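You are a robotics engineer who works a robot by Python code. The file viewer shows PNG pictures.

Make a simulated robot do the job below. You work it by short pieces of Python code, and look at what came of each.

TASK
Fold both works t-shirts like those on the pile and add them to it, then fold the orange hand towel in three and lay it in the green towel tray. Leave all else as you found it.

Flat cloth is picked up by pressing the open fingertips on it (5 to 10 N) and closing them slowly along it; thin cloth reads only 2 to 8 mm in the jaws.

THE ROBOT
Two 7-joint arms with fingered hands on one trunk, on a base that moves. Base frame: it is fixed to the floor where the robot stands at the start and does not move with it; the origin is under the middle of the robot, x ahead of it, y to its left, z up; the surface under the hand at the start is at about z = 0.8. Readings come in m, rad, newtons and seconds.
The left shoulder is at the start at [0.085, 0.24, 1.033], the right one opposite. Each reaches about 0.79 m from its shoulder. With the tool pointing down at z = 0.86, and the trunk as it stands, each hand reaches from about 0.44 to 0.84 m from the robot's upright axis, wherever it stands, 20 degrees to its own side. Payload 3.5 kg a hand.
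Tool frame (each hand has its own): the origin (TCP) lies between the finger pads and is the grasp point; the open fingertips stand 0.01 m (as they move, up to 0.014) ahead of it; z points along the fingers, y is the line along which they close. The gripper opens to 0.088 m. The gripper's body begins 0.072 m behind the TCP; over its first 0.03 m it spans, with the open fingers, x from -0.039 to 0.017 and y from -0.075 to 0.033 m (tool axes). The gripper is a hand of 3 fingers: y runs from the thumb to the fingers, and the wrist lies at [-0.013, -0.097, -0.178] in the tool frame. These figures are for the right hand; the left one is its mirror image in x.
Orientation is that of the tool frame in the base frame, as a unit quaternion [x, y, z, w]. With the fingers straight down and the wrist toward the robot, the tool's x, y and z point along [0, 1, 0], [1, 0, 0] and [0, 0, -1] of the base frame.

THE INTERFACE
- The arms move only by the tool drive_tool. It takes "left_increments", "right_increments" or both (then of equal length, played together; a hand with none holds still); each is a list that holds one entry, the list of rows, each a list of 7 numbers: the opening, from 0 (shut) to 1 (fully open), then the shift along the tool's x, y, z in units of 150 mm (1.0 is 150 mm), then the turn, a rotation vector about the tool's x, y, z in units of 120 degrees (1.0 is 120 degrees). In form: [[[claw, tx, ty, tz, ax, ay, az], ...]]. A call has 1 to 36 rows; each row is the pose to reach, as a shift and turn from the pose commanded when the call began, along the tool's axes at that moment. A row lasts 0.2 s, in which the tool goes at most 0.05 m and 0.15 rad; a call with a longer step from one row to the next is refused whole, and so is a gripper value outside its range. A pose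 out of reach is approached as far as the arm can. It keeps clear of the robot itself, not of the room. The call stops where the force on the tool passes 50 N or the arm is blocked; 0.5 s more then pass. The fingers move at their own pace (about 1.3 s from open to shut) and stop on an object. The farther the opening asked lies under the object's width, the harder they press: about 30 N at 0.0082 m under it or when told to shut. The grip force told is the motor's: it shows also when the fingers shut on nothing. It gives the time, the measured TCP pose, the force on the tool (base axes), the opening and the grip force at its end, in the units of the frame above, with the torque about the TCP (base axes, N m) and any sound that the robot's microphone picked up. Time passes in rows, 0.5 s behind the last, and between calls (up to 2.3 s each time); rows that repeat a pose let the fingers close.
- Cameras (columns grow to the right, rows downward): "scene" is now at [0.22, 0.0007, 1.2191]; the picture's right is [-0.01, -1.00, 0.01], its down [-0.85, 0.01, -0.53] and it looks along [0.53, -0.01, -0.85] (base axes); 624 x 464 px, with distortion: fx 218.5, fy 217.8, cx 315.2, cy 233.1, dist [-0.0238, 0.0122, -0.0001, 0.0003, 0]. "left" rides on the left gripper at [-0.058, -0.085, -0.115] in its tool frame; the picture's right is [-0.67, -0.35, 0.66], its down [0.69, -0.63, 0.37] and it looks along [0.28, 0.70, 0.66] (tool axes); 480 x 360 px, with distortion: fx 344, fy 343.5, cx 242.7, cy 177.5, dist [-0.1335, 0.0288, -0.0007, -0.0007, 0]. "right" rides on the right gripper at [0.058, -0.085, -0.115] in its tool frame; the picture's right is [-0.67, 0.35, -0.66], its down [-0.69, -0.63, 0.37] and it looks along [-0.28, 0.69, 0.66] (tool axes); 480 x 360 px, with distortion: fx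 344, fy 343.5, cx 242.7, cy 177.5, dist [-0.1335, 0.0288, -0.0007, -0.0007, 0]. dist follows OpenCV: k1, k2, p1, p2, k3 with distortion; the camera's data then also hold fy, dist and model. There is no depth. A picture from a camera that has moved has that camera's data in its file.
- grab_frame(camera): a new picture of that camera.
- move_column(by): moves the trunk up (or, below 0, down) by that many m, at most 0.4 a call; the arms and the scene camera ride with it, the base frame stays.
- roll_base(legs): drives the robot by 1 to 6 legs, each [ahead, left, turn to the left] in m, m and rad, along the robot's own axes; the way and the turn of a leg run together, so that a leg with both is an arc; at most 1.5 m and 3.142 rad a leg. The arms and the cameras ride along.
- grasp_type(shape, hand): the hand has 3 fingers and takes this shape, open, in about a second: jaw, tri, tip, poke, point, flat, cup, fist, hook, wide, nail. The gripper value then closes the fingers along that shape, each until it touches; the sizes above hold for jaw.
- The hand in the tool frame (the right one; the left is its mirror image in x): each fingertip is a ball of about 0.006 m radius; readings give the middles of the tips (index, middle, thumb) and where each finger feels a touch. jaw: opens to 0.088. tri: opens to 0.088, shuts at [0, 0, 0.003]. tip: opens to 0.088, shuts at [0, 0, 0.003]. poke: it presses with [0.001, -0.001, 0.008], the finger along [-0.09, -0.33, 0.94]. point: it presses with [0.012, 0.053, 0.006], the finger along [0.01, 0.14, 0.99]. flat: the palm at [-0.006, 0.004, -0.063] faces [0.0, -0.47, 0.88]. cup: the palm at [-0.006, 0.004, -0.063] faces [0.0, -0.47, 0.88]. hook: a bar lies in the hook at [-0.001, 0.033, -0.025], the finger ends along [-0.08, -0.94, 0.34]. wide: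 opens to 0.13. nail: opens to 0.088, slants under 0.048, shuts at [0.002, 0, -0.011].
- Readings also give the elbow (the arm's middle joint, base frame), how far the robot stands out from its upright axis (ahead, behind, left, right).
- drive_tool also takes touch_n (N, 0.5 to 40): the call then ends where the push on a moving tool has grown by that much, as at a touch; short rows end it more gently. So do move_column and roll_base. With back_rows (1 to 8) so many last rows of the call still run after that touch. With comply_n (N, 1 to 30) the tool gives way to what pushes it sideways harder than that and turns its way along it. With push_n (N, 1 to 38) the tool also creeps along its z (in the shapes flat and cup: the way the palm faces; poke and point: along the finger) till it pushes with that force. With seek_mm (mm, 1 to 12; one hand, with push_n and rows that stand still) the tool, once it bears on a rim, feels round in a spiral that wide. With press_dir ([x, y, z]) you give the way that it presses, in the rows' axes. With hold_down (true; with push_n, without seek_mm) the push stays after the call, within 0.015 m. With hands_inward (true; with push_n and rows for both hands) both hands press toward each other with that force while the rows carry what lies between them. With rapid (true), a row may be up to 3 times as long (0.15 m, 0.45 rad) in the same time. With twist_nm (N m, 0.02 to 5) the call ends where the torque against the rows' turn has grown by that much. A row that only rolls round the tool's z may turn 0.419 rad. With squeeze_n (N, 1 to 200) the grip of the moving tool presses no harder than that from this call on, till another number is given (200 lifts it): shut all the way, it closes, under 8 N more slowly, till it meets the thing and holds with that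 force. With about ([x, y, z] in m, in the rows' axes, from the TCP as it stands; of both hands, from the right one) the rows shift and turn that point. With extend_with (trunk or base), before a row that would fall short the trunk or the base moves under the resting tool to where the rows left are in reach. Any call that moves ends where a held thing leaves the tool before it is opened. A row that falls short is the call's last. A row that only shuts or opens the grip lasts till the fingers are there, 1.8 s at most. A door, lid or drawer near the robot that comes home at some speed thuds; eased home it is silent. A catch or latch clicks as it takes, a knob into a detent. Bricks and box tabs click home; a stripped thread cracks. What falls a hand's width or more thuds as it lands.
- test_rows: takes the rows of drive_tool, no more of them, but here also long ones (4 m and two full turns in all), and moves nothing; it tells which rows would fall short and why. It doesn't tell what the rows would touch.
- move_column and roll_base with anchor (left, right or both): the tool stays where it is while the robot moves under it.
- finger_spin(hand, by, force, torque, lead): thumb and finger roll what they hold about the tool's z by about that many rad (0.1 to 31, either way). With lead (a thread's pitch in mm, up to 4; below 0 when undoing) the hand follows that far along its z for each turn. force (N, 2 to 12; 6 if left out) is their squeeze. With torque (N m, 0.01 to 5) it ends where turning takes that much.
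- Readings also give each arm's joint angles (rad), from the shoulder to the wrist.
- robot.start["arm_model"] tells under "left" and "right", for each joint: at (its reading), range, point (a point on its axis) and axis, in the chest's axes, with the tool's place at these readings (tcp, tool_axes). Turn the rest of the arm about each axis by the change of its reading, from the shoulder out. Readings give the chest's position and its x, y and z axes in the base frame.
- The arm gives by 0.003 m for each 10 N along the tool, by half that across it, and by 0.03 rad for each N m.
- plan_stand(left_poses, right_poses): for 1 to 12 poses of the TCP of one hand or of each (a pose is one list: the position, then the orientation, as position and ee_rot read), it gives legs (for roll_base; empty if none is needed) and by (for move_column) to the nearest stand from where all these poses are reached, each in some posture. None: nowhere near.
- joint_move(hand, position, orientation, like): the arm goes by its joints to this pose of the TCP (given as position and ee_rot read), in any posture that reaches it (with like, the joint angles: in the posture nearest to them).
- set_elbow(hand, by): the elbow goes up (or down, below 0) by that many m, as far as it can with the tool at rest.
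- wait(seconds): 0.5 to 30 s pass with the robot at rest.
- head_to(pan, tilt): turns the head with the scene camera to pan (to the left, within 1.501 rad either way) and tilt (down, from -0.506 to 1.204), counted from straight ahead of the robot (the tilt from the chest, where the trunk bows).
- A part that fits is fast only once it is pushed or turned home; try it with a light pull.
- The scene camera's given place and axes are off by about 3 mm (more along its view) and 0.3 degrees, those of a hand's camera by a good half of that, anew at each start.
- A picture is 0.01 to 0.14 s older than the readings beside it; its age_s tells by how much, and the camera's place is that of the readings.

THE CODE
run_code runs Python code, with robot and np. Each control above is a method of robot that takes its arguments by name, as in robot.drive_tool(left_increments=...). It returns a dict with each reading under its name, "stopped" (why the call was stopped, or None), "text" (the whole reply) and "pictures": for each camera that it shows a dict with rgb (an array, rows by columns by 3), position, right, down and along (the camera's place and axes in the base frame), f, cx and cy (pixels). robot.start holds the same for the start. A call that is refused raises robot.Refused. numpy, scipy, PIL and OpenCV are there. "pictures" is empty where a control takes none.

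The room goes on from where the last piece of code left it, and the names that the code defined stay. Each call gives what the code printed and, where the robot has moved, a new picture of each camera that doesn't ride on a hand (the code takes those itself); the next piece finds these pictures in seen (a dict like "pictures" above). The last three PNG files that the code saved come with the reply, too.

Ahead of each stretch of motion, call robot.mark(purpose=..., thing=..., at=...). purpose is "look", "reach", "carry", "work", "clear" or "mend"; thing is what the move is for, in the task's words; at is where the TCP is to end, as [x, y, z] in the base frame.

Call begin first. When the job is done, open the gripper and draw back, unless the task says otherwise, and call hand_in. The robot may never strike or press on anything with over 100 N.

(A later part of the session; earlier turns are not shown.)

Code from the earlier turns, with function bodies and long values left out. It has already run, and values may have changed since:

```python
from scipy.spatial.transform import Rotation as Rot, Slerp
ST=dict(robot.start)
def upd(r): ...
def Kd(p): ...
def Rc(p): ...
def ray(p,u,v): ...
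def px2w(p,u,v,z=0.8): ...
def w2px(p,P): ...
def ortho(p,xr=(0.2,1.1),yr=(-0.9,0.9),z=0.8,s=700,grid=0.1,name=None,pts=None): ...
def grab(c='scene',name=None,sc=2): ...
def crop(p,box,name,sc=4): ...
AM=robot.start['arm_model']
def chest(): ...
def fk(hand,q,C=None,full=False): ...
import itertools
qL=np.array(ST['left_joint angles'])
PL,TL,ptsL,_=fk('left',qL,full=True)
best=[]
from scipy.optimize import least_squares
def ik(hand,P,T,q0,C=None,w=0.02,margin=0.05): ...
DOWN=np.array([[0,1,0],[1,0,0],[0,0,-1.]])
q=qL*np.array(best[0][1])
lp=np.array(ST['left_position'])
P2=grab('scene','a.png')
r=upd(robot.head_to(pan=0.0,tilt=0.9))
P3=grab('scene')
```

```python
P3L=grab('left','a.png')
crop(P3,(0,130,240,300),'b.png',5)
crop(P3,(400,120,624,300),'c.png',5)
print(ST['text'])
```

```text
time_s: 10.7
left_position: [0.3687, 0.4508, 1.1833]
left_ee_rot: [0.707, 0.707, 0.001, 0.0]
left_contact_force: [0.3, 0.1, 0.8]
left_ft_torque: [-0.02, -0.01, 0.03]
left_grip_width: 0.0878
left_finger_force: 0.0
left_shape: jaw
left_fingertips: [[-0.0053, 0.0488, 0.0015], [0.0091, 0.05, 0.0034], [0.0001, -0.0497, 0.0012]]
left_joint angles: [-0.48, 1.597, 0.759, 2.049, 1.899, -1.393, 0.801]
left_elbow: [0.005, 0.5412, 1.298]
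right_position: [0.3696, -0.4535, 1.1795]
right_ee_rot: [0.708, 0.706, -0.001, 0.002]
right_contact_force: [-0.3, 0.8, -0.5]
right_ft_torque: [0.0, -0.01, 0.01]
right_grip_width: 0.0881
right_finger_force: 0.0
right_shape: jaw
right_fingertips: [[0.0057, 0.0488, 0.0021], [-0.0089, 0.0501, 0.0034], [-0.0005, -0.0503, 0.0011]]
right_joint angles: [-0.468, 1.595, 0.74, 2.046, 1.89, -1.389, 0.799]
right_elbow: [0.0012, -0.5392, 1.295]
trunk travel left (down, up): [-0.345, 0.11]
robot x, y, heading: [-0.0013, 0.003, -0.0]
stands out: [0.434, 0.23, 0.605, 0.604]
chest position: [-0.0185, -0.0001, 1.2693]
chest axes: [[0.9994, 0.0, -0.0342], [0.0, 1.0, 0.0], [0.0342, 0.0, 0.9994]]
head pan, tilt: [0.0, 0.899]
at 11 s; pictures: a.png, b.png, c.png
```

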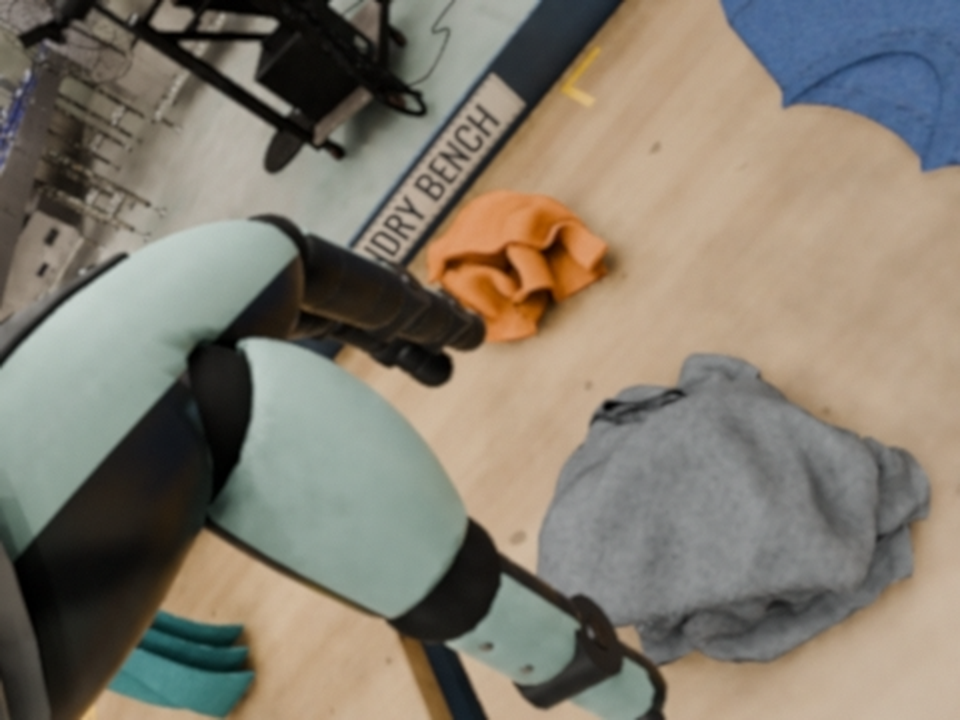

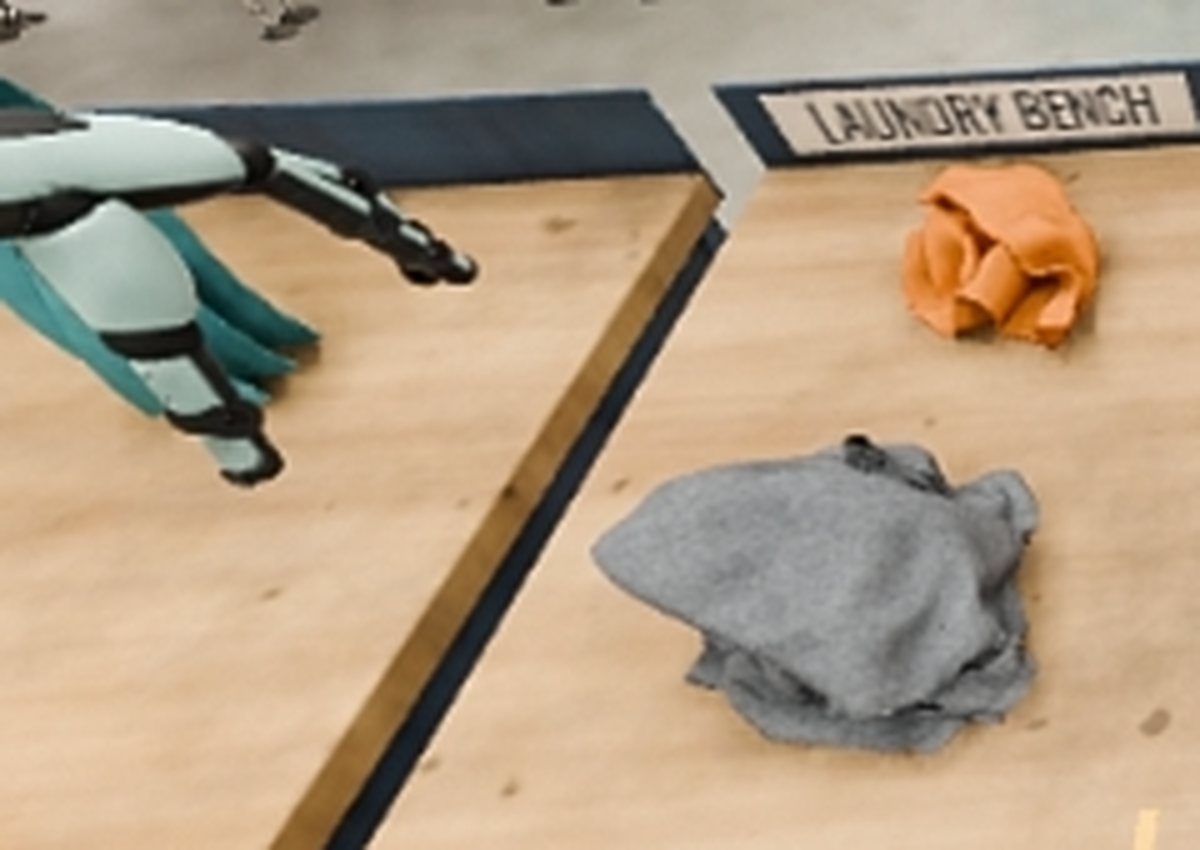

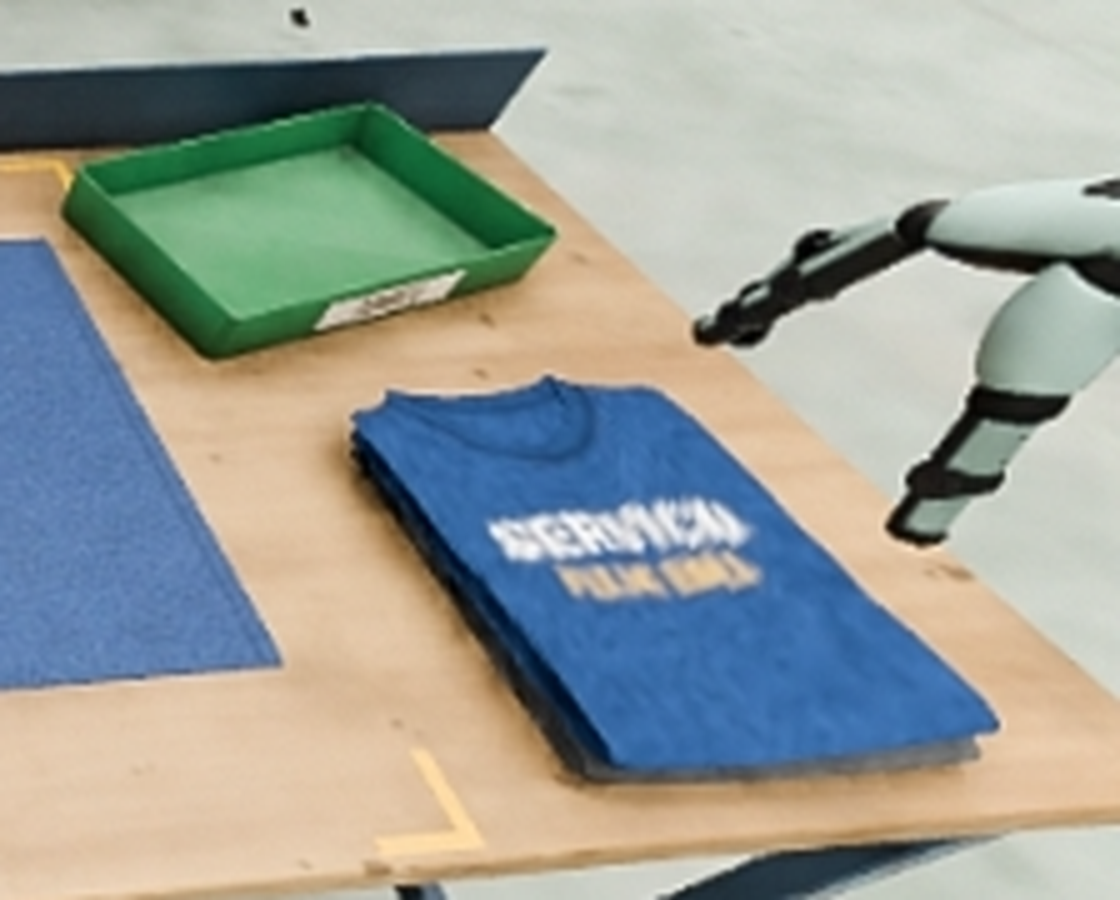

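```python
import time
TH=np.radians(5.06)
RB=Rot.from_euler('z',TH).as_matrix()   # bench axes (d,l,z) in the base frame
def B2W(P): return np.array(P,float)@RB.T
def W2B(P): return np.array(P,float)@RB
def bcam(p):
    q=dict(p)
    for k in('position','right','down','along'): q[k]=W2B(p[k])
    return q
def bortho(p,name,xr=(0.2,1.15),yr=(-1.15,0.8),z=0.8,s=650,grid=0.1,pts=None):
    return ortho(bcam(p),xr=xr,yr=yr,z=z,s=s,grid=grid,name=name,pts=pts)
bortho(P3,'a.png',yr=(-0.7,0.35),s=1000)
bortho(P3,'b.png',xr=(0.25,0.8),yr=(-1.15,-0.6),s=1400,z=0.83,grid=0.05)
bortho(P2,'c.png',xr=(0.25,0.8),yr=(-1.15,-0.6),s=1400,z=0.83,grid=0.05)
def Tq(yaw=0,pitch=0,roll=0):
    # tool orientation in the bench frame; yaw: heading of the tool's y; pitch>0: fingers lean along that heading; roll>0: fingers lean to the left of it
    return Rot.from_euler('z',yaw,degrees=True).as_matrix()@Rot.from_euler('x',roll,degrees=True).as_matrix()@Rot.from_euler('y',-pitch,degrees=True).as_matrix()@DOWN
def pose7(P,T): return list(B2W(P))+list(Rot.from_matrix(RB@T).as_quat())
for d in(0.75,0.83,0.9):
    r=robot.plan_stand(left_poses=[pose7([d,0.11,0.805],Tq())],right_poses=[pose7([d,-0.52,0.805],Tq())])
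    print(d,r)
```

```text
0.75 {'stopped': None, 'text': 'legs: [[0.225, 0.0, 0.0]]\nby: -0.2', 'legs': [[0.225, 0.0, 0.0]], 'by': -0.2, 'pictures': {}}
0.83 {'stopped': None, 'text': 'legs: [[0.225, -0.225, 0.0]]\nby: -0.2', 'legs': [[0.225, -0.225, 0.0]], 'by': -0.2, 'pictures': {}}
0.9 {'stopped': None, 'text': 'legs: [[0.225, -0.15, 0.0]]\nby: -0.2', 'legs': [[0.225, -0.15, 0.0]], 'by': -0.2, 'pictures': {}}
at 11 s; pictures: scene, a.png, b.png, c.png
```

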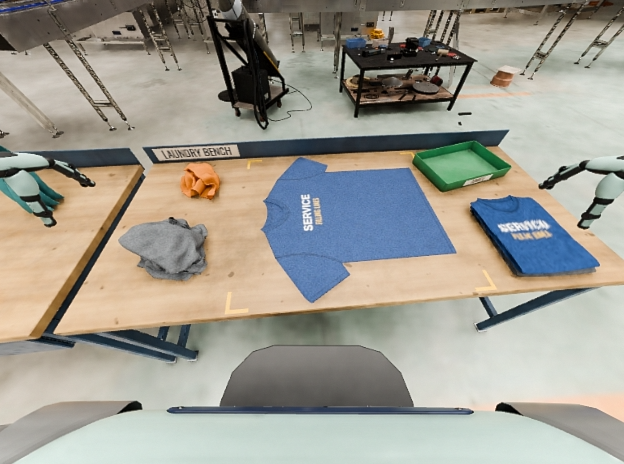

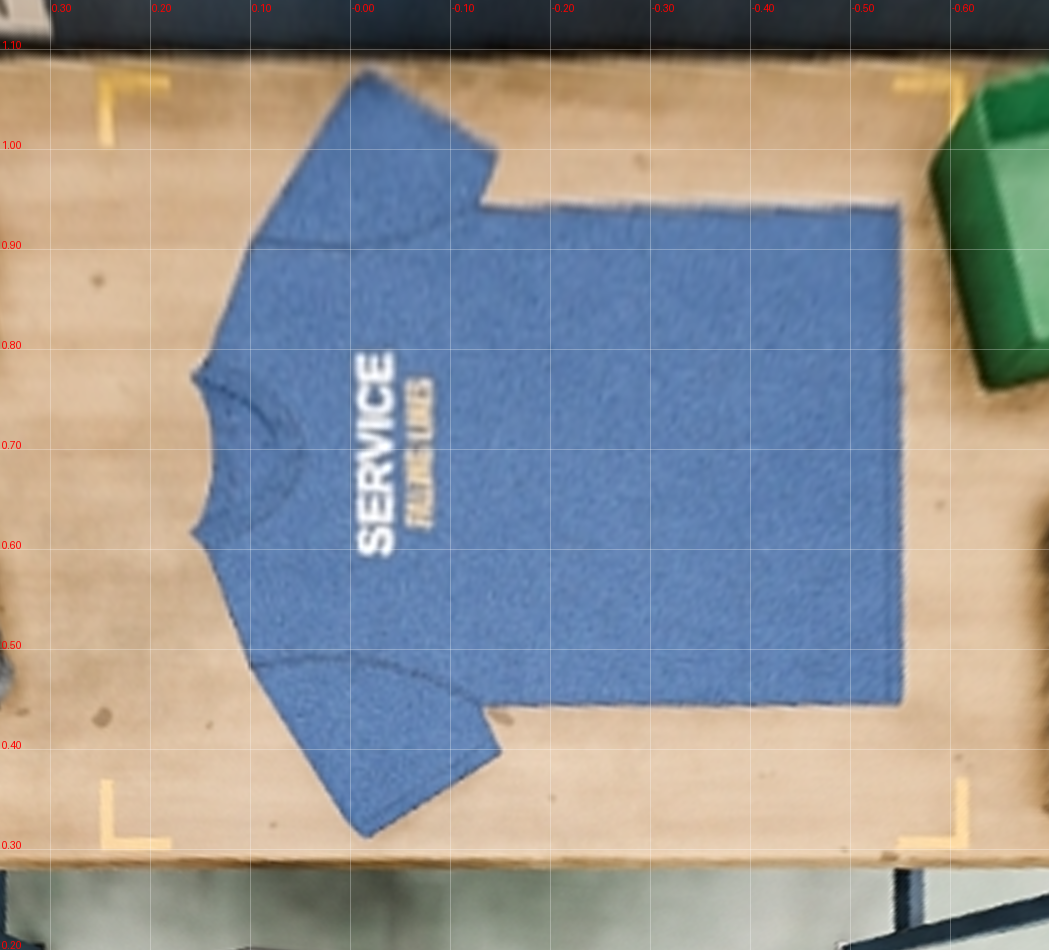

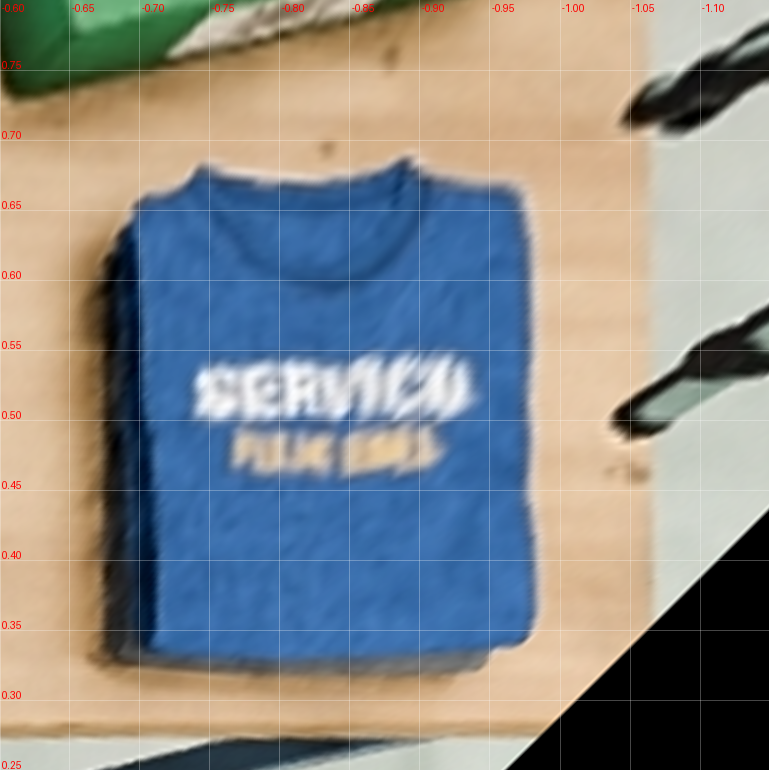

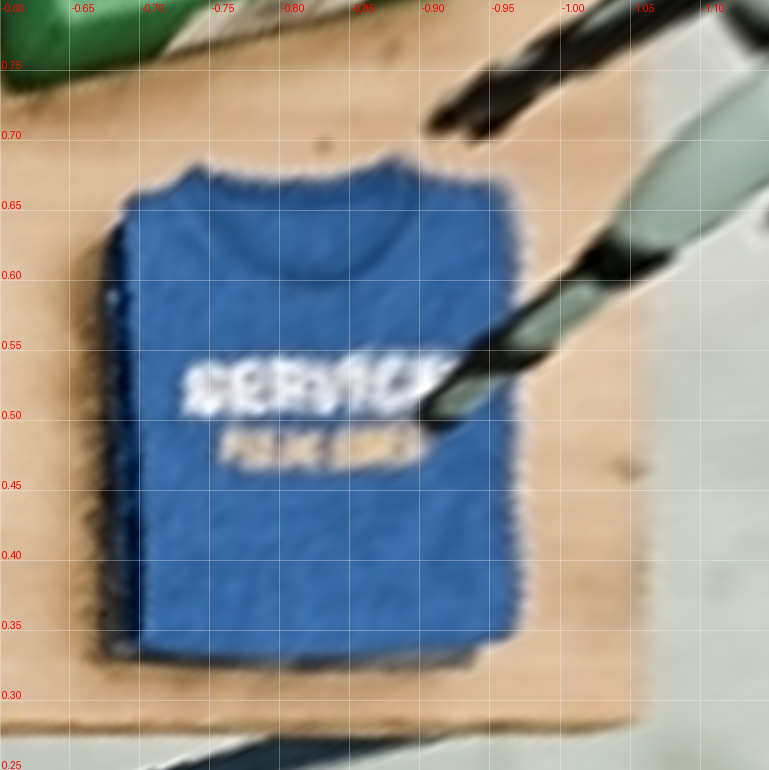

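```python
def cur(h):
    return W2B(ST[h+'_position']), RB.T@Rot.from_quat(ST[h+'_ee_rot']).as_matrix()
def rob():
    x,y,a=ST['robot x, y, heading'];p=W2B([x,y,0]);return np.array([p[0],p[1],a-TH])
def chestB():
    c,A=chest();return W2B(c),RB.T@A
def chest_at(zc,rb):
    x=np.interp(zc,[0.9,1.038,1.27,1.38],[0.105,0.06,-0.017,-0.03]);pt=np.interp(zc,[0.9,1.038,1.27,1.38],[0.42,0.288,0.035,0.0])
    Rz=Rot.from_euler('z',rb[2]).as_matrix()
    return Rz@np.array([x,0,zc])+[rb[0],rb[1],0], Rz@Rot.from_euler('y',pt).as_matrix()
def show(r=None):
    r=r or ST
    s=f"t={ST['time_s']} stopped={r.get('stopped')} rob={rob()} chestz={ST['chest position'][2]:.3f} out={ST['stands out']}"
    for h in('left','right'):
        P,T=cur(h)
        s+=f"\n {h}: P={P} z={T[:,2].round(2)} y={T[:,1].round(2)} w={ST[h+'_grip_width']} ff={ST[h+'_finger_force']} F={ST[h+'_contact_force']} q={ST[h+'_joint angles']}"
    print(s)
    known=('time_s','left_','right_','trunk','robot x','stands','chest','head')
    for ln in r.get('text','').split('\n'):
        if not ln.startswith(known) or 'touch' in ln: print('  >>',ln)
from scipy.interpolate import PchipInterpolator
GR={'left':1.0,'right':1.0}
def dense(h,wps,N=400,us=None):
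    P0_,T0_=cur(h)
    Ps=[P0_];Ts=[T0_];gs=[GR[h]]
    for w in wps:
        Ps.append(np.array(w[0],float) if w[0] is not None else Ps[-1]);Ts.append(w[1] if len(w)>1 and w[1] is not None else Ts[-1]);gs.append(w[2] if len(w)>2 and w[2] is not None else gs[-1])
    return np.array(Ps),Ts,np.array(gs)
def mkrows(L=None,R=None,step=0.04,rstep=0.12,ease=True,hold=0):
    H={h:dense(h,w) for h,w in(('left',L),('right',R)) if w}
    n=len(next(iter(H.values()))[0])
    seg=np.zeros(n-1)
    for h,(Ps,Ts,gs) in H.items():
        assert len(Ps)==n
        for i in range(n-1):
            seg[i]=max(seg[i],np.linalg.norm(Ps[i+1]-Ps[i])/step,np.linalg.norm(Rot.from_matrix(Ts[i+1]@Ts[i].T).as_rotvec())/rstep,abs(gs[i+1]-gs[i])/0.16,0.05)
    us=np.r_[0,np.cumsum(seg)];u=np.linspace(0,us[-1],600)
    F={};ds=np.zeros(599)
    for h,(Ps,Ts,gs) in H.items():
        fp=PchipInterpolator(us,Ps) if n>2 else (lambda x,Ps=Ps:Ps[0]+np.outer(x/us[-1],Ps[1]-Ps[0]))
        fr=Slerp(us,Rot.from_matrix(np.array(Ts)));F[h]=(fp,fr,gs)
        p=fp(u);r=fr(u)
        ds=np.maximum(ds,np.maximum(np.linalg.norm(np.diff(p,axis=0),axis=1)/step,(r[1:]*r[:-1].inv()).magnitude()/rstep))
        ds=np.maximum(ds,np.abs(np.diff(np.interp(u,us,gs)))/0.16)
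    S=np.r_[0,np.cumsum(ds+1e-9)];tot=S[-1]
    k=max(1,int(np.ceil(tot)))
    while True:
        w=np.ones(k)
        if ease and k>=3: w[0]=0.5;w[-1]=0.4
        if ease and k>=6: w[0]=0.35;w[1]=0.75;w[-2]=0.7;w[-1]=0.3
        if w.sum()>=tot-1e-6:break
        k+=1
    uu=np.clip(np.interp(np.cumsum(w)/w.sum()*tot,S,u),0,us[-1])
    out={}
    for h,(fp,fr,gs) in F.items():
        out[h]=[(p,t,g) for p,t,g in zip(fp(uu),fr(uu).as_matrix(),np.interp(uu,us,gs))]
        out[h]+=[out[h][-1]]*hold
    return out
def torows(h,poses,base=None):
    P0_,T0_=base or cur(h)
    return [[float(np.clip(g,0,1))]+list(map(float,T0_.T@(p-P0_)/0.15))+list(map(float,Rot.from_matrix(T0_.T@t).as_rotvec()/np.radians(120))) for p,t,g in poses]
def test(L=None,R=None,**k):
    o=mkrows(L,R,**k);n=len(next(iter(o.values())))
    idx=np.unique(np.linspace(0,n-1,min(n,36)).round().astype(int))
    r=robot.test_rows(**{h+'_increments':[torows(h,[v[i] for i in idx])] for h,v in o.items()})
    print(n,'rows:',r['text']);return r
def move(L=None,R=None,step=0.04,rstep=0.12,ease=True,hold=0,quiet=False,**kw):
    o=mkrows(L,R,step,rstep,ease,hold);n=len(next(iter(o.values())))
    parts=np.array_split(np.arange(n),int(np.ceil(n/36)))
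    for idx in parts:
        r=upd(robot.drive_tool(**{h+'_increments':[torows(h,[v[i] for i in idx])] for h,v in o.items()},**kw))
        for h,v in o.items(): GR[h]=float(v[idx[-1]][2])
        if r['stopped']: break
    if not quiet or r['stopped']: show(r)
    return r
def goto(d,l,a=0.0,**kw):
    rb=rob();dx=Rot.from_euler('z',-rb[2]).as_matrix()[:2,:2]@(np.array([d,l])-rb[:2]);da=a-rb[2]
    if abs(da)>1e-4:
        V=np.array([[np.sin(da),-(1-np.cos(da))],[1-np.cos(da),np.sin(da)]])/da;dx=np.linalg.solve(V,dx)
    r=upd(robot.roll_base(legs=[[float(dx[0]),float(dx[1]),float(da)]],**kw));return r
def mark(purpose,thing,P): robot.mark(purpose=purpose,thing=thing,at=[float(x) for x in B2W(P)])
q0=ST['left_joint angles']
for zc in(0.93,1.0,1.04,1.15,1.27):
    C=chest_at(zc,[0,0,0]);s=f'{zc}: '
    for x in(0.25,0.3,0.35,0.7,0.75,0.78,0.8,0.82,0.85):
        q,e,er=ik('left',np.array([x,0.32,0.81]),Tq(),q0,C,w=0.003,margin=0.02)
        s+=f' {x}:{e*1000:.0f}/{np.degrees(er):.0f}(q4 {q[3]:.2f})'
    print(s)
print(rob(),bcam(P3)['position'])
```

```text
0.93:  0.25:68/17(q4 2.49) 0.3:51/14(q4 2.49) 0.35:33/9(q4 2.49) 0.7:0/0(q4 1.33) 0.75:16/4(q4 1.16) 0.78:34/8(q4 1.14) 0.8:47/10(q4 1.13) 0.82:61/12(q4 1.13) 0.85:83/15(q4 1.12)
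1.0:  0.25:63/18(q4 2.49) 0.3:48/14(q4 2.49) 0.35:28/8(q4 2.49) 0.7:14/3(q4 1.31) 0.75:48/8(q4 1.27) 0.78:70/11(q4 1.26) 0.8:85/13(q4 1.24) 0.82:101/14(q4 1.23) 0.85:125/17(q4 1.22)
1.04:  0.25:56/16(q4 2.49) 0.3:41/11(q4 2.49) 0.35:20/5(q4 2.49) 0.7:41/6(q4 1.39) 0.75:77/10(q4 1.35) 0.78:100/12(q4 1.33) 0.8:116/14(q4 1.31) 0.82:132/15(q4 1.30) 0.85:157/17(q4 1.28)
1.15:  0.25:19/4(q4 2.49) 0.3:2/0(q4 2.49) 0.35:0/0(q4 2.39) 0.7:0/0(q4 0.84) 0.75:10/2(q4 0.20) 0.78:30/6(q4 0.20) 0.8:44/8(q4 0.20) 0.82:58/10(q4 0.20) 0.85:81/13(q4 0.20)
1.27:  0.25:0/0(q4 2.14) 0.3:0/0(q4 2.05) 0.35:0/0(q4 1.94) 0.7:42/6(q4 0.20) 0.75:328/10(q4 1.69) 0.78:349/11(q4 1.67) 0.8:363/12(q4 1.66) 0.82:377/13(q4 1.64) 0.85:160/16(q4 0.20)
[-0.001   0.0031 -0.0883] [ 0.0831 -0.0075  1.4717]
at 11 s; pictures: none, as the robot has not moved
```

```python
t0=time.time()
mark('reach','blue works t-shirt',[0.83,0.10,0.83])
r=goto(0.04,-0.205,0.0);show(r)
r=upd(robot.move_column(by=-0.22));show(r)
print(time.time()-t0)
P4=grab('scene')
bortho(P4,'a.png',xr=(0.1,1.15),yr=(-0.8,0.4),s=800)
test(L=[([0.65,0.14,0.92],Tq()),([0.829,0.10,0.81],Tq())],R=[([0.65,-0.56,0.92],Tq()),([0.829,-0.52,0.81],Tq())])
print(ST['trunk travel left (down, up)'])
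```

```text
t=12.9 stopped=None rob=[ 0.0408 -0.2066  0.0017] chestz=1.270 out=[0.435, 0.256, 0.602, 0.607]
 left: P=[0.4112 0.2444 1.1842] z=[ 0.  0. -1.] y=[1. 0. 0.] w=0.0878 ff=0.1 F=[-0.7, -0.6, -0.4] q=[-0.48, 1.597, 0.759, 2.049, 1.899, -1.393, 0.801]
 right: P=[ 0.4112 -0.6595  1.1773] z=[ 0.  0. -1.] y=[ 1. -0.  0.] w=0.0881 ff=0.0 F=[0.7, -0.4, -0.2] q=[-0.468, 1.593, 0.74, 2.046, 1.89, -1.389, 0.799]
t=16.1 stopped=None rob=[ 0.0408 -0.2064  0.0017] chestz=1.038 out=[0.433, 0.256, 0.597, 0.596]
 left: P=[0.409  0.2462 0.9643] z=[ 0.01  0.   -1.  ] y=[ 1.   -0.    0.01] w=0.0878 ff=0.1 F=[0.0, 0.2, 0.1] q=[-0.576, 1.34, 1.281, 2.231, 2.056, -1.621, 0.84]
 right: P=[ 0.4105 -0.6587  0.9613] z=[ 0. -0. -1.] y=[ 1. -0.  0.] w=0.0881 ff=0.1 F=[-0.1, -0.1, 0.2] q=[-0.586, 1.34, 1.274, 2.227, 2.042, -1.604, 0.831]
9.24574089050293
15 rows: every row is in reach
left fingertips at the last pose, as now bent (base frame): [[0.866, 0.173, 0.807], [0.866, 0.187, 0.806], [0.767, 0.169, 0.808]]
right fingertips at the last pose, as now bent (base frame): [[0.92, -0.435, 0.807], [0.922, -0.449, 0.806], [0.822, -0.449, 0.808]]
[-0.125, 0.33]
at 16 s; pictures: scene, a.png
```

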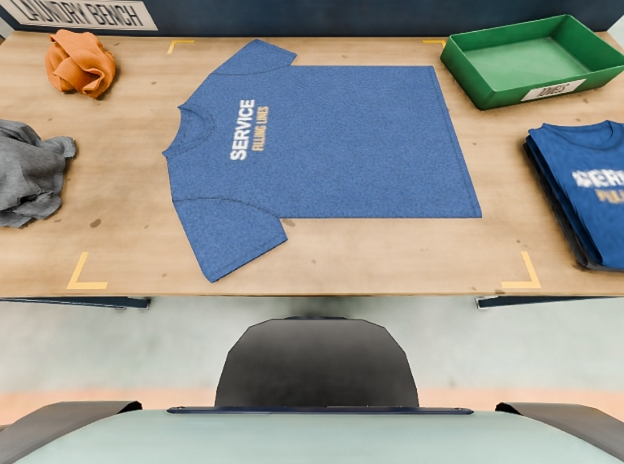

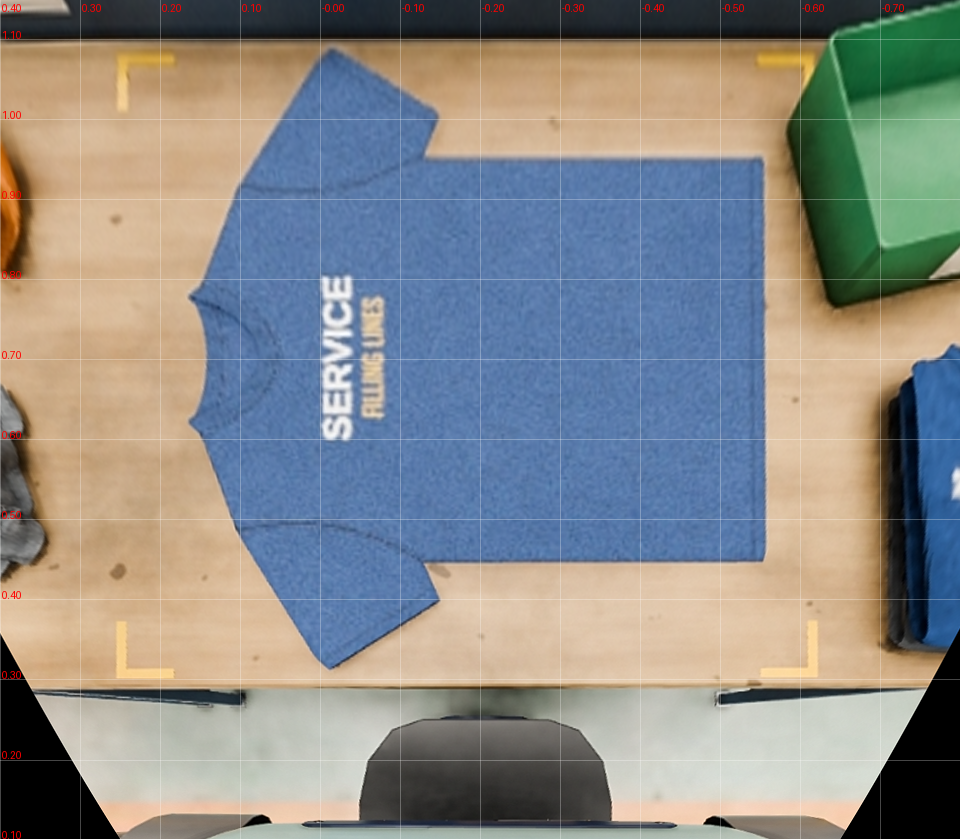

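```python
mark('reach','blue works t-shirt',[0.829,0.098,0.83])
r=move(L=[([0.66,0.14,0.93],Tq(),0.85),([0.829,0.098,0.835],Tq(),0.72)],R=[([0.66,-0.56,0.93],Tq(),0.85),([0.829,-0.523,0.835],Tq(),0.72)])
print(ST['left_fingertips'],ST['right_fingertips'])
pl=grab('left','a.png');pr=grab('right','b.png')
def tri(obs):
    A=np.zeros((3,3));b=np.zeros(3)
    for p,u,v in obs:
        d=ray(p,u,v);d/=np.linalg.norm(d);M=np.eye(3)-np.outer(d,d);A+=M;b+=M@np.array(p['position'])
    X=np.linalg.solve(A,b)
    return W2B(X),[float(np.linalg.norm(w2px(p,X)[0]-[u,v]).round(1)) for p,u,v in obs]
def pb(p,u,v,z=0.8): return W2B(px2w(p,u,v,z))
```

```text
t=19.5 stopped=None rob=[ 0.0408 -0.2064  0.0017] chestz=1.039 out=[0.744, 0.256, 0.494, 0.495]
 left: P=[0.7208 0.1239 0.9052] z=[-0. -0. -1.] y=[ 1. -0. -0.] w=0.0713 ff=0.0 F=[0.4, 0.3, 0.4] q=[-1.143, 2.546, 1.337, 1.236, 1.906, -0.929, 0.768]
 right: P=[ 0.7232 -0.5428  0.9044] z=[ 0. -0. -1.] y=[ 1. -0.  0.] w=0.0689 ff=0.1 F=[-0.7, 0.1, 0.2] q=[-1.168, 2.545, 1.368, 1.206, 1.908, -0.941, 0.738]
  >> left hand out of reach, approached as far as the arm can: row 10 (row 10: joint 1, 2 at its end (1 is at the shoulder); short by 0.015 m and 0.0 rad)
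  >> right hand out of reach, approached as far as the arm can: row 10 (row 10: joint 1, 2 at its end (1 is at the shoulder); short by 0.011 m and 0.0 rad)
  >> left joints allow a turn about the tool's z of: [0.175, 0.0]
  >> right joints allow a turn about the tool's z of: [0.0, -0.175]
[[-0.0052, 0.0411, 0.0047], [0.0089, 0.0408, 0.0033], [-0.0004, -0.0418, 0.0031]] [[0.0056, 0.0415, 0.0034], [-0.0089, 0.0412, 0.0029], [-0.0002, -0.0418, 0.0022]]
at 20 s; pictures: scene, a.png, b.png
```

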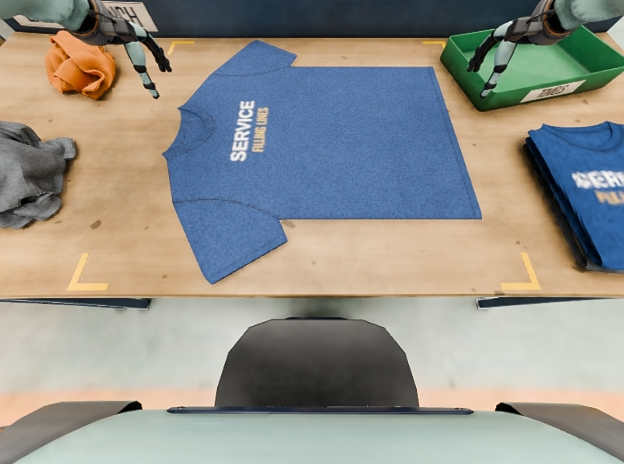

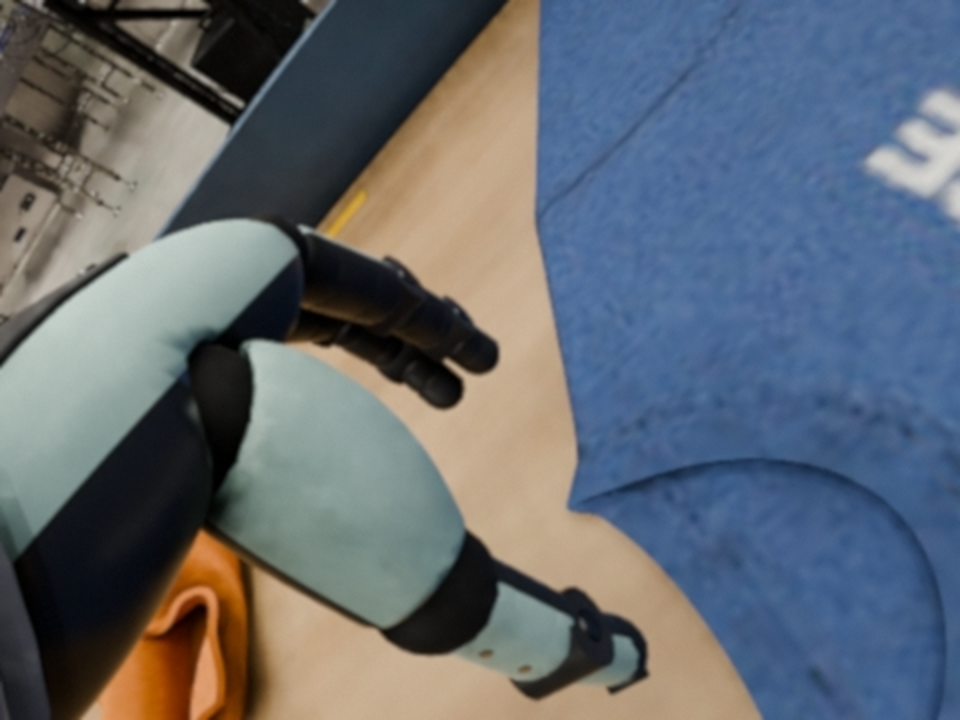

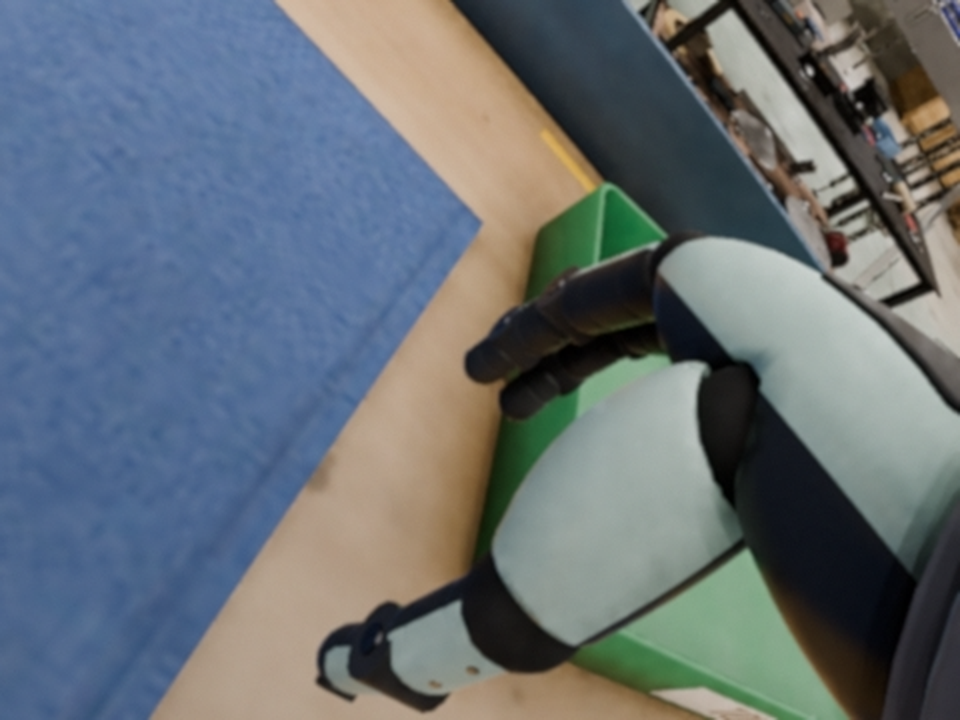

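```python
test(L=[([0.829,0.098,0.835],Tq(),0.72)],R=[([0.829,-0.523,0.835],Tq(),0.72)])
rng=np.random.default_rng(0)
def iks(h,P,T,C=None,n=40,margin=0.05):
    rg=np.array(AM[h]['range']);sols=[];C=C or chestB()
    for i in range(n):
        q0=rng.uniform(rg[:,0]+.2,rg[:,1]-.2)
        q,e,er=ik(h,np.array(P),T,q0,C,w=0.003,margin=margin)
        if e<0.003 and er<0.02:
            el=fk(h,q,C,True)[2][3]
            sols.append((min((q-rg[:,0]).min(),(rg[:,1]-q).min()),q,el))
    sols.sort(key=lambda s:-s[0]);return sols
for P in([0.829,0.098,0.81],[0.80,0.098,0.86]):
    print(P)
    for m,q,el in iks('left',P,Tq()): print('  ',round(m,2),q.round(2),el.round(2))
```

```text
5 rows: left hand would fall short: row 1, 2, 3, 4, 5 (row 1: joint 1, 2 at its end (1 is at the shoulder); short by 0.015 m and 0.0 rad; another posture of the arm reaches the last pose; with extend_with the robot looks for a place from which the rows are in reach)
right hand would fall short: row 1, 2, 3, 4, 5 (row 1: joint 1, 2 at its end (1 is at the shoulder); short by 0.015 m and 0.0 rad; another posture of the arm reaches the last pose; with extend_with the robot looks for a place from which the rows are in reach)
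left fingertips at the last pose, as now bent (base frame): [[0.858, 0.17, 0.831], [0.857, 0.184, 0.833], [0.775, 0.167, 0.833]]
right fingertips at the last pose, as now bent (base frame): [[0.913, -0.439, 0.831], [0.914, -0.453, 0.831], [0.83, -0.452, 0.833]]
[0.829, 0.098, 0.81]
   0.52 [ 1.65  0.76 -1.37  0.55  1.81 -0.94  0.44] [0.45 0.12 1.02]
   0.52 [1.59 0.25 1.13 0.55 2.23 1.26 2.4 ] [0.46 0.03 0.98]
   0.52 [1.58 0.26 1.07 0.55 2.27 1.27 2.41] [0.46 0.04 0.98]
   0.51 [ 1.52  0.68 -0.76  0.55  1.34 -1.12  0.44] [0.44 0.12 0.99]
   0.51 [ 1.5   0.33  0.68  0.55  0.18 -1.32  0.11] [0.45 0.05 0.97]
   0.51 [ 1.48  0.37  0.51  0.54  0.33 -1.32  0.16] [0.45 0.06 0.96]
   0.51 [ 1.48  0.37  0.5   0.54  0.34 -1.32  0.17] [0.45 0.06 0.96]
   0.51 [ 1.47  0.6  -0.4   0.54  1.07 -1.22  0.39] [0.45 0.11 0.98]
   0.51 [ 1.46  0.6  -0.38  0.54  1.06 -1.22  0.39] [0.45 0.1  0.98]
   0.51 [ 1.45  0.44  0.2   0.54  0.59 -1.31  0.26] [0.45 0.08 0.96]
   0.51 [ 1.45  0.55 -0.21  0.54  0.92 -1.26  0.36] [0.45 0.1  0.97]
   0.51 [ 1.45  0.54 -0.14  0.54  0.87 -1.27  0.34] [0.45 0.09 0.97]
   0.51 [ 1.45  0.49  0.02  0.54  0.75 -1.29  0.31] [0.45 0.09 0.97]
   0.51 [ 1.45  0.51 -0.04  0.54  0.79 -1.28  0.32] [0.45 0.09 0.97]
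   0.51 [ 1.45  0.49  0.03  0.54  0.74 -1.29  0.3 ] [0.45 0.09 0.97]
   0.5 [1.83 0.26 2.07 0.55 1.49 0.99 2.3 ] [0.46 0.02 1.03]
   0.48 [ 1.82  0.74 -2.02  0.55  2.38 -0.74  0.31] [0.45 0.11 1.05]
   0.44 [ 1.84  0.26  2.12  0.55 -1.18 -0.97 -0.32] [0.46 0.02 1.03]
   0.27 [1.88 0.29 2.29 0.55 1.3  0.91 2.32] [0.46 0.02 1.04]
   0.05 [ 1.46  0.58 -0.32  0.54 -2.81  1.23  2.84] [0.45 0.1  0.97]
   0.05 [ 1.46  0.58 -0.32  0.54 -2.81  1.23  2.84] [0.45 0.1  0.97]
   0.05 [ 1.46  0.58 -0.32  0.54 -2.81  1.23  2.84] [0.45 0.1  0.97]
   0.05 [ 1.92  0.65 -2.52  0.54 -0.51  0.65  2.9 ] [0.46 0.09 1.06]
   0.05 [ 1.9   0.68 -2.4   0.55 -0.68  0.67  2.95] [0.46 0.09 1.06]
[0.8, 0.098, 0.86]
   0.91 [ 1.78  0.99 -1.57  0.95  1.82 -0.95  0.69] [0.42 0.17 1.07]
   0.91 [ 1.69  0.98 -1.35  0.94  1.71 -1.05  0.71] [0.42 0.18 1.05]
   0.9 [ 1.45  0.85 -0.73  0.94  1.38 -1.34  0.7 ] [0.42 0.17 1.  ]
   0.9 [ 1.43  0.83 -0.65  0.93  1.34 -1.37  0.69] [0.42 0.16 0.99]
   0.89 [ 1.34  0.57 -0.04  0.93  0.93 -1.61  0.55] [0.43 0.12 0.94]
   0.89 [ 1.34  0.49  0.13  0.93  0.8  -1.65  0.49] [0.43 0.1  0.94]
   0.76 [ 1.89  0.97 -1.81  0.94  1.97 -0.84  0.64] [0.43 0.16 1.09]
   0.75 [ 1.38  0.35  0.41  0.93  0.56 -1.69  0.35] [0.44 0.06 0.93]
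   0.74 [ 1.38  0.34  0.45  0.93  0.53 -1.69  0.34] [0.44 0.06 0.93]
   0.7 [ 1.91  0.97 -1.86  0.94  2.   -0.82  0.63] [0.43 0.16 1.1 ]
   0.66 [ 1.43  0.26  0.64  0.93  0.35 -1.68  0.23] [0.44 0.04 0.94]
   0.6 [ 1.47  0.2   0.79  0.94  0.21 -1.66  0.15] [0.45 0.02 0.94]
   0.59 [ 1.49  0.19  0.84  0.94  0.16 -1.65  0.12] [0.45 0.02 0.95]
   0.54 [1.54 0.14 0.99 0.94 2.21 1.61 2.21] [0.45 0.   0.96]
   0.54 [ 1.55  0.14  1.01  0.94  0.01 -1.61  0.02] [0.45 0.   0.96]
   0.49 [1.91 0.09 1.87 0.94 1.67 1.24 2.04] [ 0.46 -0.04  1.04]
   0.47 [1.75 0.07 1.49 0.95 1.89 1.43 2.09] [ 0.45 -0.03  1.  ]
   0.47 [1.82 0.07 1.65 0.95 1.79 1.35 2.06] [ 0.46 -0.03  1.02]
   0.47 [ 1.77  0.07  1.53  0.95 -0.48 -1.41 -0.26] [ 0.46 -0.03  1.01]
   0.12 [ 2.13  0.24  2.45  0.93 -1.39 -0.9  -0.59] [ 0.45 -0.02  1.11]
   0.06 [ 1.89  0.98 -1.81  0.94 -1.61  0.84 -2.94] [0.43 0.16 1.09]
   0.05 [ 1.82  0.98 -1.66  0.94 -1.74  0.91 -2.95] [0.43 0.17 1.08]
   0.05 [ 2.14  0.26  2.52  0.93 -1.47 -0.86 -0.59] [ 0.45 -0.01  1.11]
   0.05 [ 1.38  0.75 -0.44  0.93 -2.77  1.47  2.95] [0.43 0.15 0.97]
   0.05 [ 1.38  0.75 -0.44  0.93 -2.77  1.47  2.95] [0.43 0.15 0.97]
   0.05 [ 1.98  0.94 -2.04  0.94 -1.38  0.74 -2.95] [0.43 0.15 1.11]
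   0.05 [ 1.98  0.94 -2.04  0.94 -1.39  0.74 -2.95] [0.43 0.15 1.11]
   0.05 [ 1.98  0.94 -2.04  0.94 -1.39  0.74 -2.95] [0.43 0.15 1.11]
   0.05 [ 1.98  0.94 -2.04  0.94 -1.39  0.74 -2.95] [0.43 0.15 1.11]
   0.05 [1.35 0.42 0.27 0.93 2.81 1.68 2.55] [0.44 0.08 0.93]
   0.05 [1.35 0.42 0.27 0.93 2.81 1.68 2.55] [0.44 0.08 0.93]
   0.05 [ 1.38  0.75 -0.44  0.93 -2.77  1.47  2.95] [0.43 0.15 0.97]
   0.05 [ 1.38  0.75 -0.44  0.93 -2.77  1.47  2.95] [0.43 0.15 0.97]
at 20 s; pictures: scene
```

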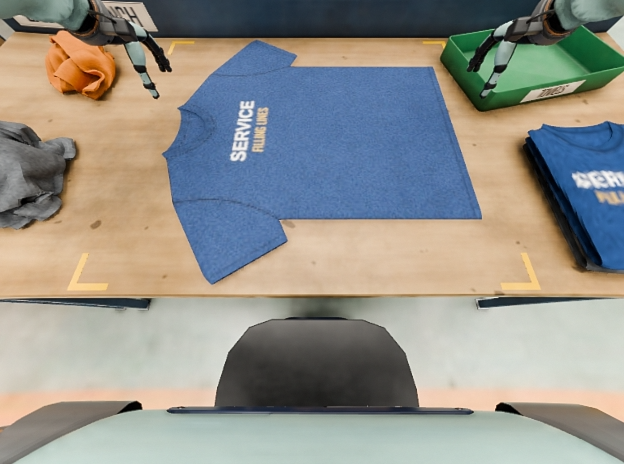

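```python
def jm(h,P,T,like):
    p=pose7(P,T)
    try:
        r=upd(robot.joint_move(hand=h,position=[float(x) for x in p[:3]],orientation=[float(x) for x in p[3:]],like=[float(x) for x in like]));show(r);return r
    except robot.Refused as e: print(h,'refused',e)
GR['left']=GR['right']=0.8
mark('mend','arm posture for the blue works t-shirt',[0.68,0.12,1.0])
r=move(L=[([0.62,0.15,1.0],Tq(),0.72)],R=[([0.62,-0.56,1.0],Tq(),0.72)])
like=[1.5,1.05,-0.9,1.4,1.5,-1.5,0.8]
jm('left',[0.70,0.12,0.98],Tq(),like)
jm('right',[0.70,-0.53,0.98],Tq(),like)
```

```text
t=21.7 stopped=None rob=[ 0.0408 -0.2064  0.0017] chestz=1.039 out=[0.64, 0.256, 0.553, 0.554]
 left: P=[0.6192 0.1476 1.0018] z=[-0.    0.01 -1.  ] y=[ 1.  0. -0.] w=0.0615 ff=0.0 F=[-0.5, -0.1, -0.3] q=[-0.714, 2.199, 1.175, 1.658, 2.0, -1.197, 0.92]
 right: P=[ 0.6203 -0.5616  0.9986] z=[-0.01  0.   -1.  ] y=[ 1.   -0.   -0.01] w=0.063 ff=0.0 F=[0.3, 0.2, -0.3] q=[-0.74, 2.194, 1.194, 1.646, 2.007, -1.194, 0.908]
  >> left joints allow a turn about the tool's z of: [1.047, -1.222]
  >> right joints allow a turn about the tool's z of: [1.222, -1.047]
t=25.1 stopped=None rob=[ 0.0408 -0.2064  0.0017] chestz=1.038 out=[0.72, 0.256, 0.53, 0.555]
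 left: P=[0.6996 0.1203 0.9811] z=[-0.  0. -1.] y=[ 1.  0. -0.] w=0.0618 ff=0.1 F=[0.5, 0.3, -0.2] q=[1.48, 1.262, -0.71, 1.506, 1.731, -1.677, 1.056]
 right: P=[ 0.6204 -0.5616  0.9987] z=[-0.  0. -1.] y=[ 1. -0. -0.] w=0.063 ff=0.0 F=[0.2, -0.4, -0.6] q=[-0.744, 2.19, 1.208, 1.649, 2.007, -1.203, 0.911]
t=28.5 stopped=None rob=[ 0.0408 -0.2064  0.0017] chestz=1.037 out=[0.72, 0.255, 0.531, 0.531]
 left: P=[0.6993 0.1201 0.9808] z=[-0.  0. -1.] y=[ 1.  0. -0.] w=0.0618 ff=0.0 F=[0.7, 0.2, -0.3] q=[1.477, 1.265, -0.707, 1.511, 1.731, -1.677, 1.059]
 right: P=[ 0.6995 -0.5289  0.9805] z=[-0.  0. -1.] y=[ 1.  0. -0.] w=0.063 ff=0.0 F=[-0.5, 0.3, 0.4] q=[1.518, 1.295, -0.785, 1.513, 1.752, -1.625, 1.047]
at 28 s; pictures: scene
```

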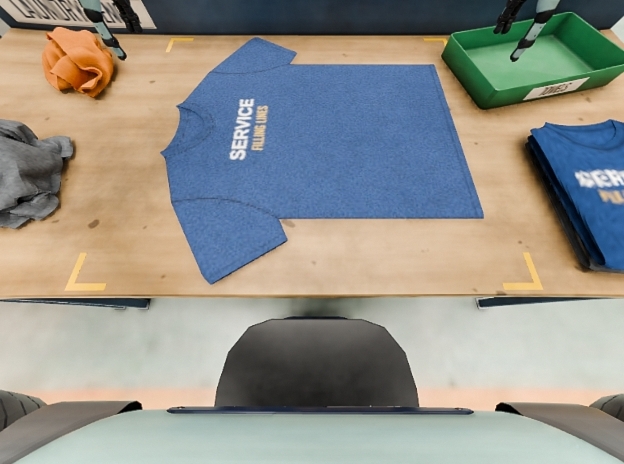

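```python
def move(L=None,R=None,step=0.04,rstep=0.12,ease=True,hold=0,quiet=False,**kw):
    o=mkrows(L,R,step,rstep,ease,hold);n=len(next(iter(o.values())))
    parts=np.array_split(np.arange(n),int(np.ceil(n/36)))
    for idx in parts:
        r=upd(robot.drive_tool(**{h+'_increments':[torows(h,[v[i] for i in idx])] for h,v in o.items()},**kw))
        for h,v in o.items(): GR[h]=float(v[idx[-1]][2])
        r['bad']=bool(r['stopped']) or 'out of reach' in r['text']
        if r['bad']: break
    if not quiet or r['bad']: show(r)
    return r
mark('reach','blue works t-shirt',[0.829,0.098,0.812])
r=move(L=[([0.81,0.10,0.885],Tq()),([0.829,0.098,0.832],Tq())],R=[([0.81,-0.522,0.885],Tq()),([0.829,-0.523,0.832],Tq())])
pl=grab('left','a.png');pr=grab('right','b.png')
if not r['bad']:
    r=move(L=[([0.829,0.098,0.802],Tq())],R=[([0.829,-0.523,0.802],Tq())],step=0.005,ease=False,touch_n=3)
print(ST['left_fingertips'],ST['right_fingertips'])
```

```text
t=31.1 stopped=None rob=[ 0.0408 -0.2064  0.0017] chestz=1.036 out=[0.851, 0.255, 0.402, 0.412]
 left: P=[0.8317 0.0953 0.8321] z=[-0. -0. -1.] y=[ 1.   -0.01 -0.  ] w=0.0618 ff=0.0 F=[-0.4, -0.2, 0.0] q=[1.538, 0.73, -0.766, 0.641, 1.372, -1.201, 0.508]
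 right: P=[ 0.8305 -0.5256  0.8316] z=[-0. -0. -1.] y=[ 1. -0. -0.] w=0.063 ff=0.1 F=[-0.4, -0.8, -0.4] q=[1.545, 0.763, -0.819, 0.623, 1.424, -1.175, 0.48]
  >> left joints allow a turn about the tool's z of: [0.175, -0.698]
  >> right joints allow a turn about the tool's z of: [0.698, -0.175]
t=33.0 stopped=stopped in row 7 (left hand): the force on the tool changed by as much as was asked; the commanded pose now lies on the row's line, as far along as the tool got rob=[ 0.0408 -0.2064  0.0017] chestz=1.036 out=[0.848, 0.255, 0.406, 0.41]
 left: P=[0.8272 0.0998 0.8119] z=[ 0.  0. -1.] y=[1. 0. 0.] w=0.0617 ff=0.1 F=[0.2, 0.0, 0.3] q=[1.496, 0.73, -0.766, 0.658, 1.347, -1.164, 0.515]
 right: P=[ 0.8285 -0.5232  0.8121] z=[ 0. -0. -1.] y=[ 1. -0.  0.] w=0.0631 ff=0.2 F=[0.4, 0.8, 1.6] q=[1.515, 0.747, -0.819, 0.616, 1.401, -1.131, 0.469]
  >> left joints allow a turn about the tool's z of: [0.175, -0.698]
  >> right joints allow a turn about the tool's z of: [0.698, -0.175]
  >> stopped in row 7 (left hand): the force on the tool changed by as much as was asked; the commanded pose now lies on the row's line, as far along as the tool got
[[-0.0046, 0.0376, 0.0025], [0.0093, 0.0381, 0.0033], [-0.0004, -0.038, 0.0022]] [[0.0042, 0.0369, 0.0032], [-0.0085, 0.0364, 0.0034], [-0.0001, -0.0395, 0.0036]]
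at 33 s; pictures: scene, a.png, b.png
```

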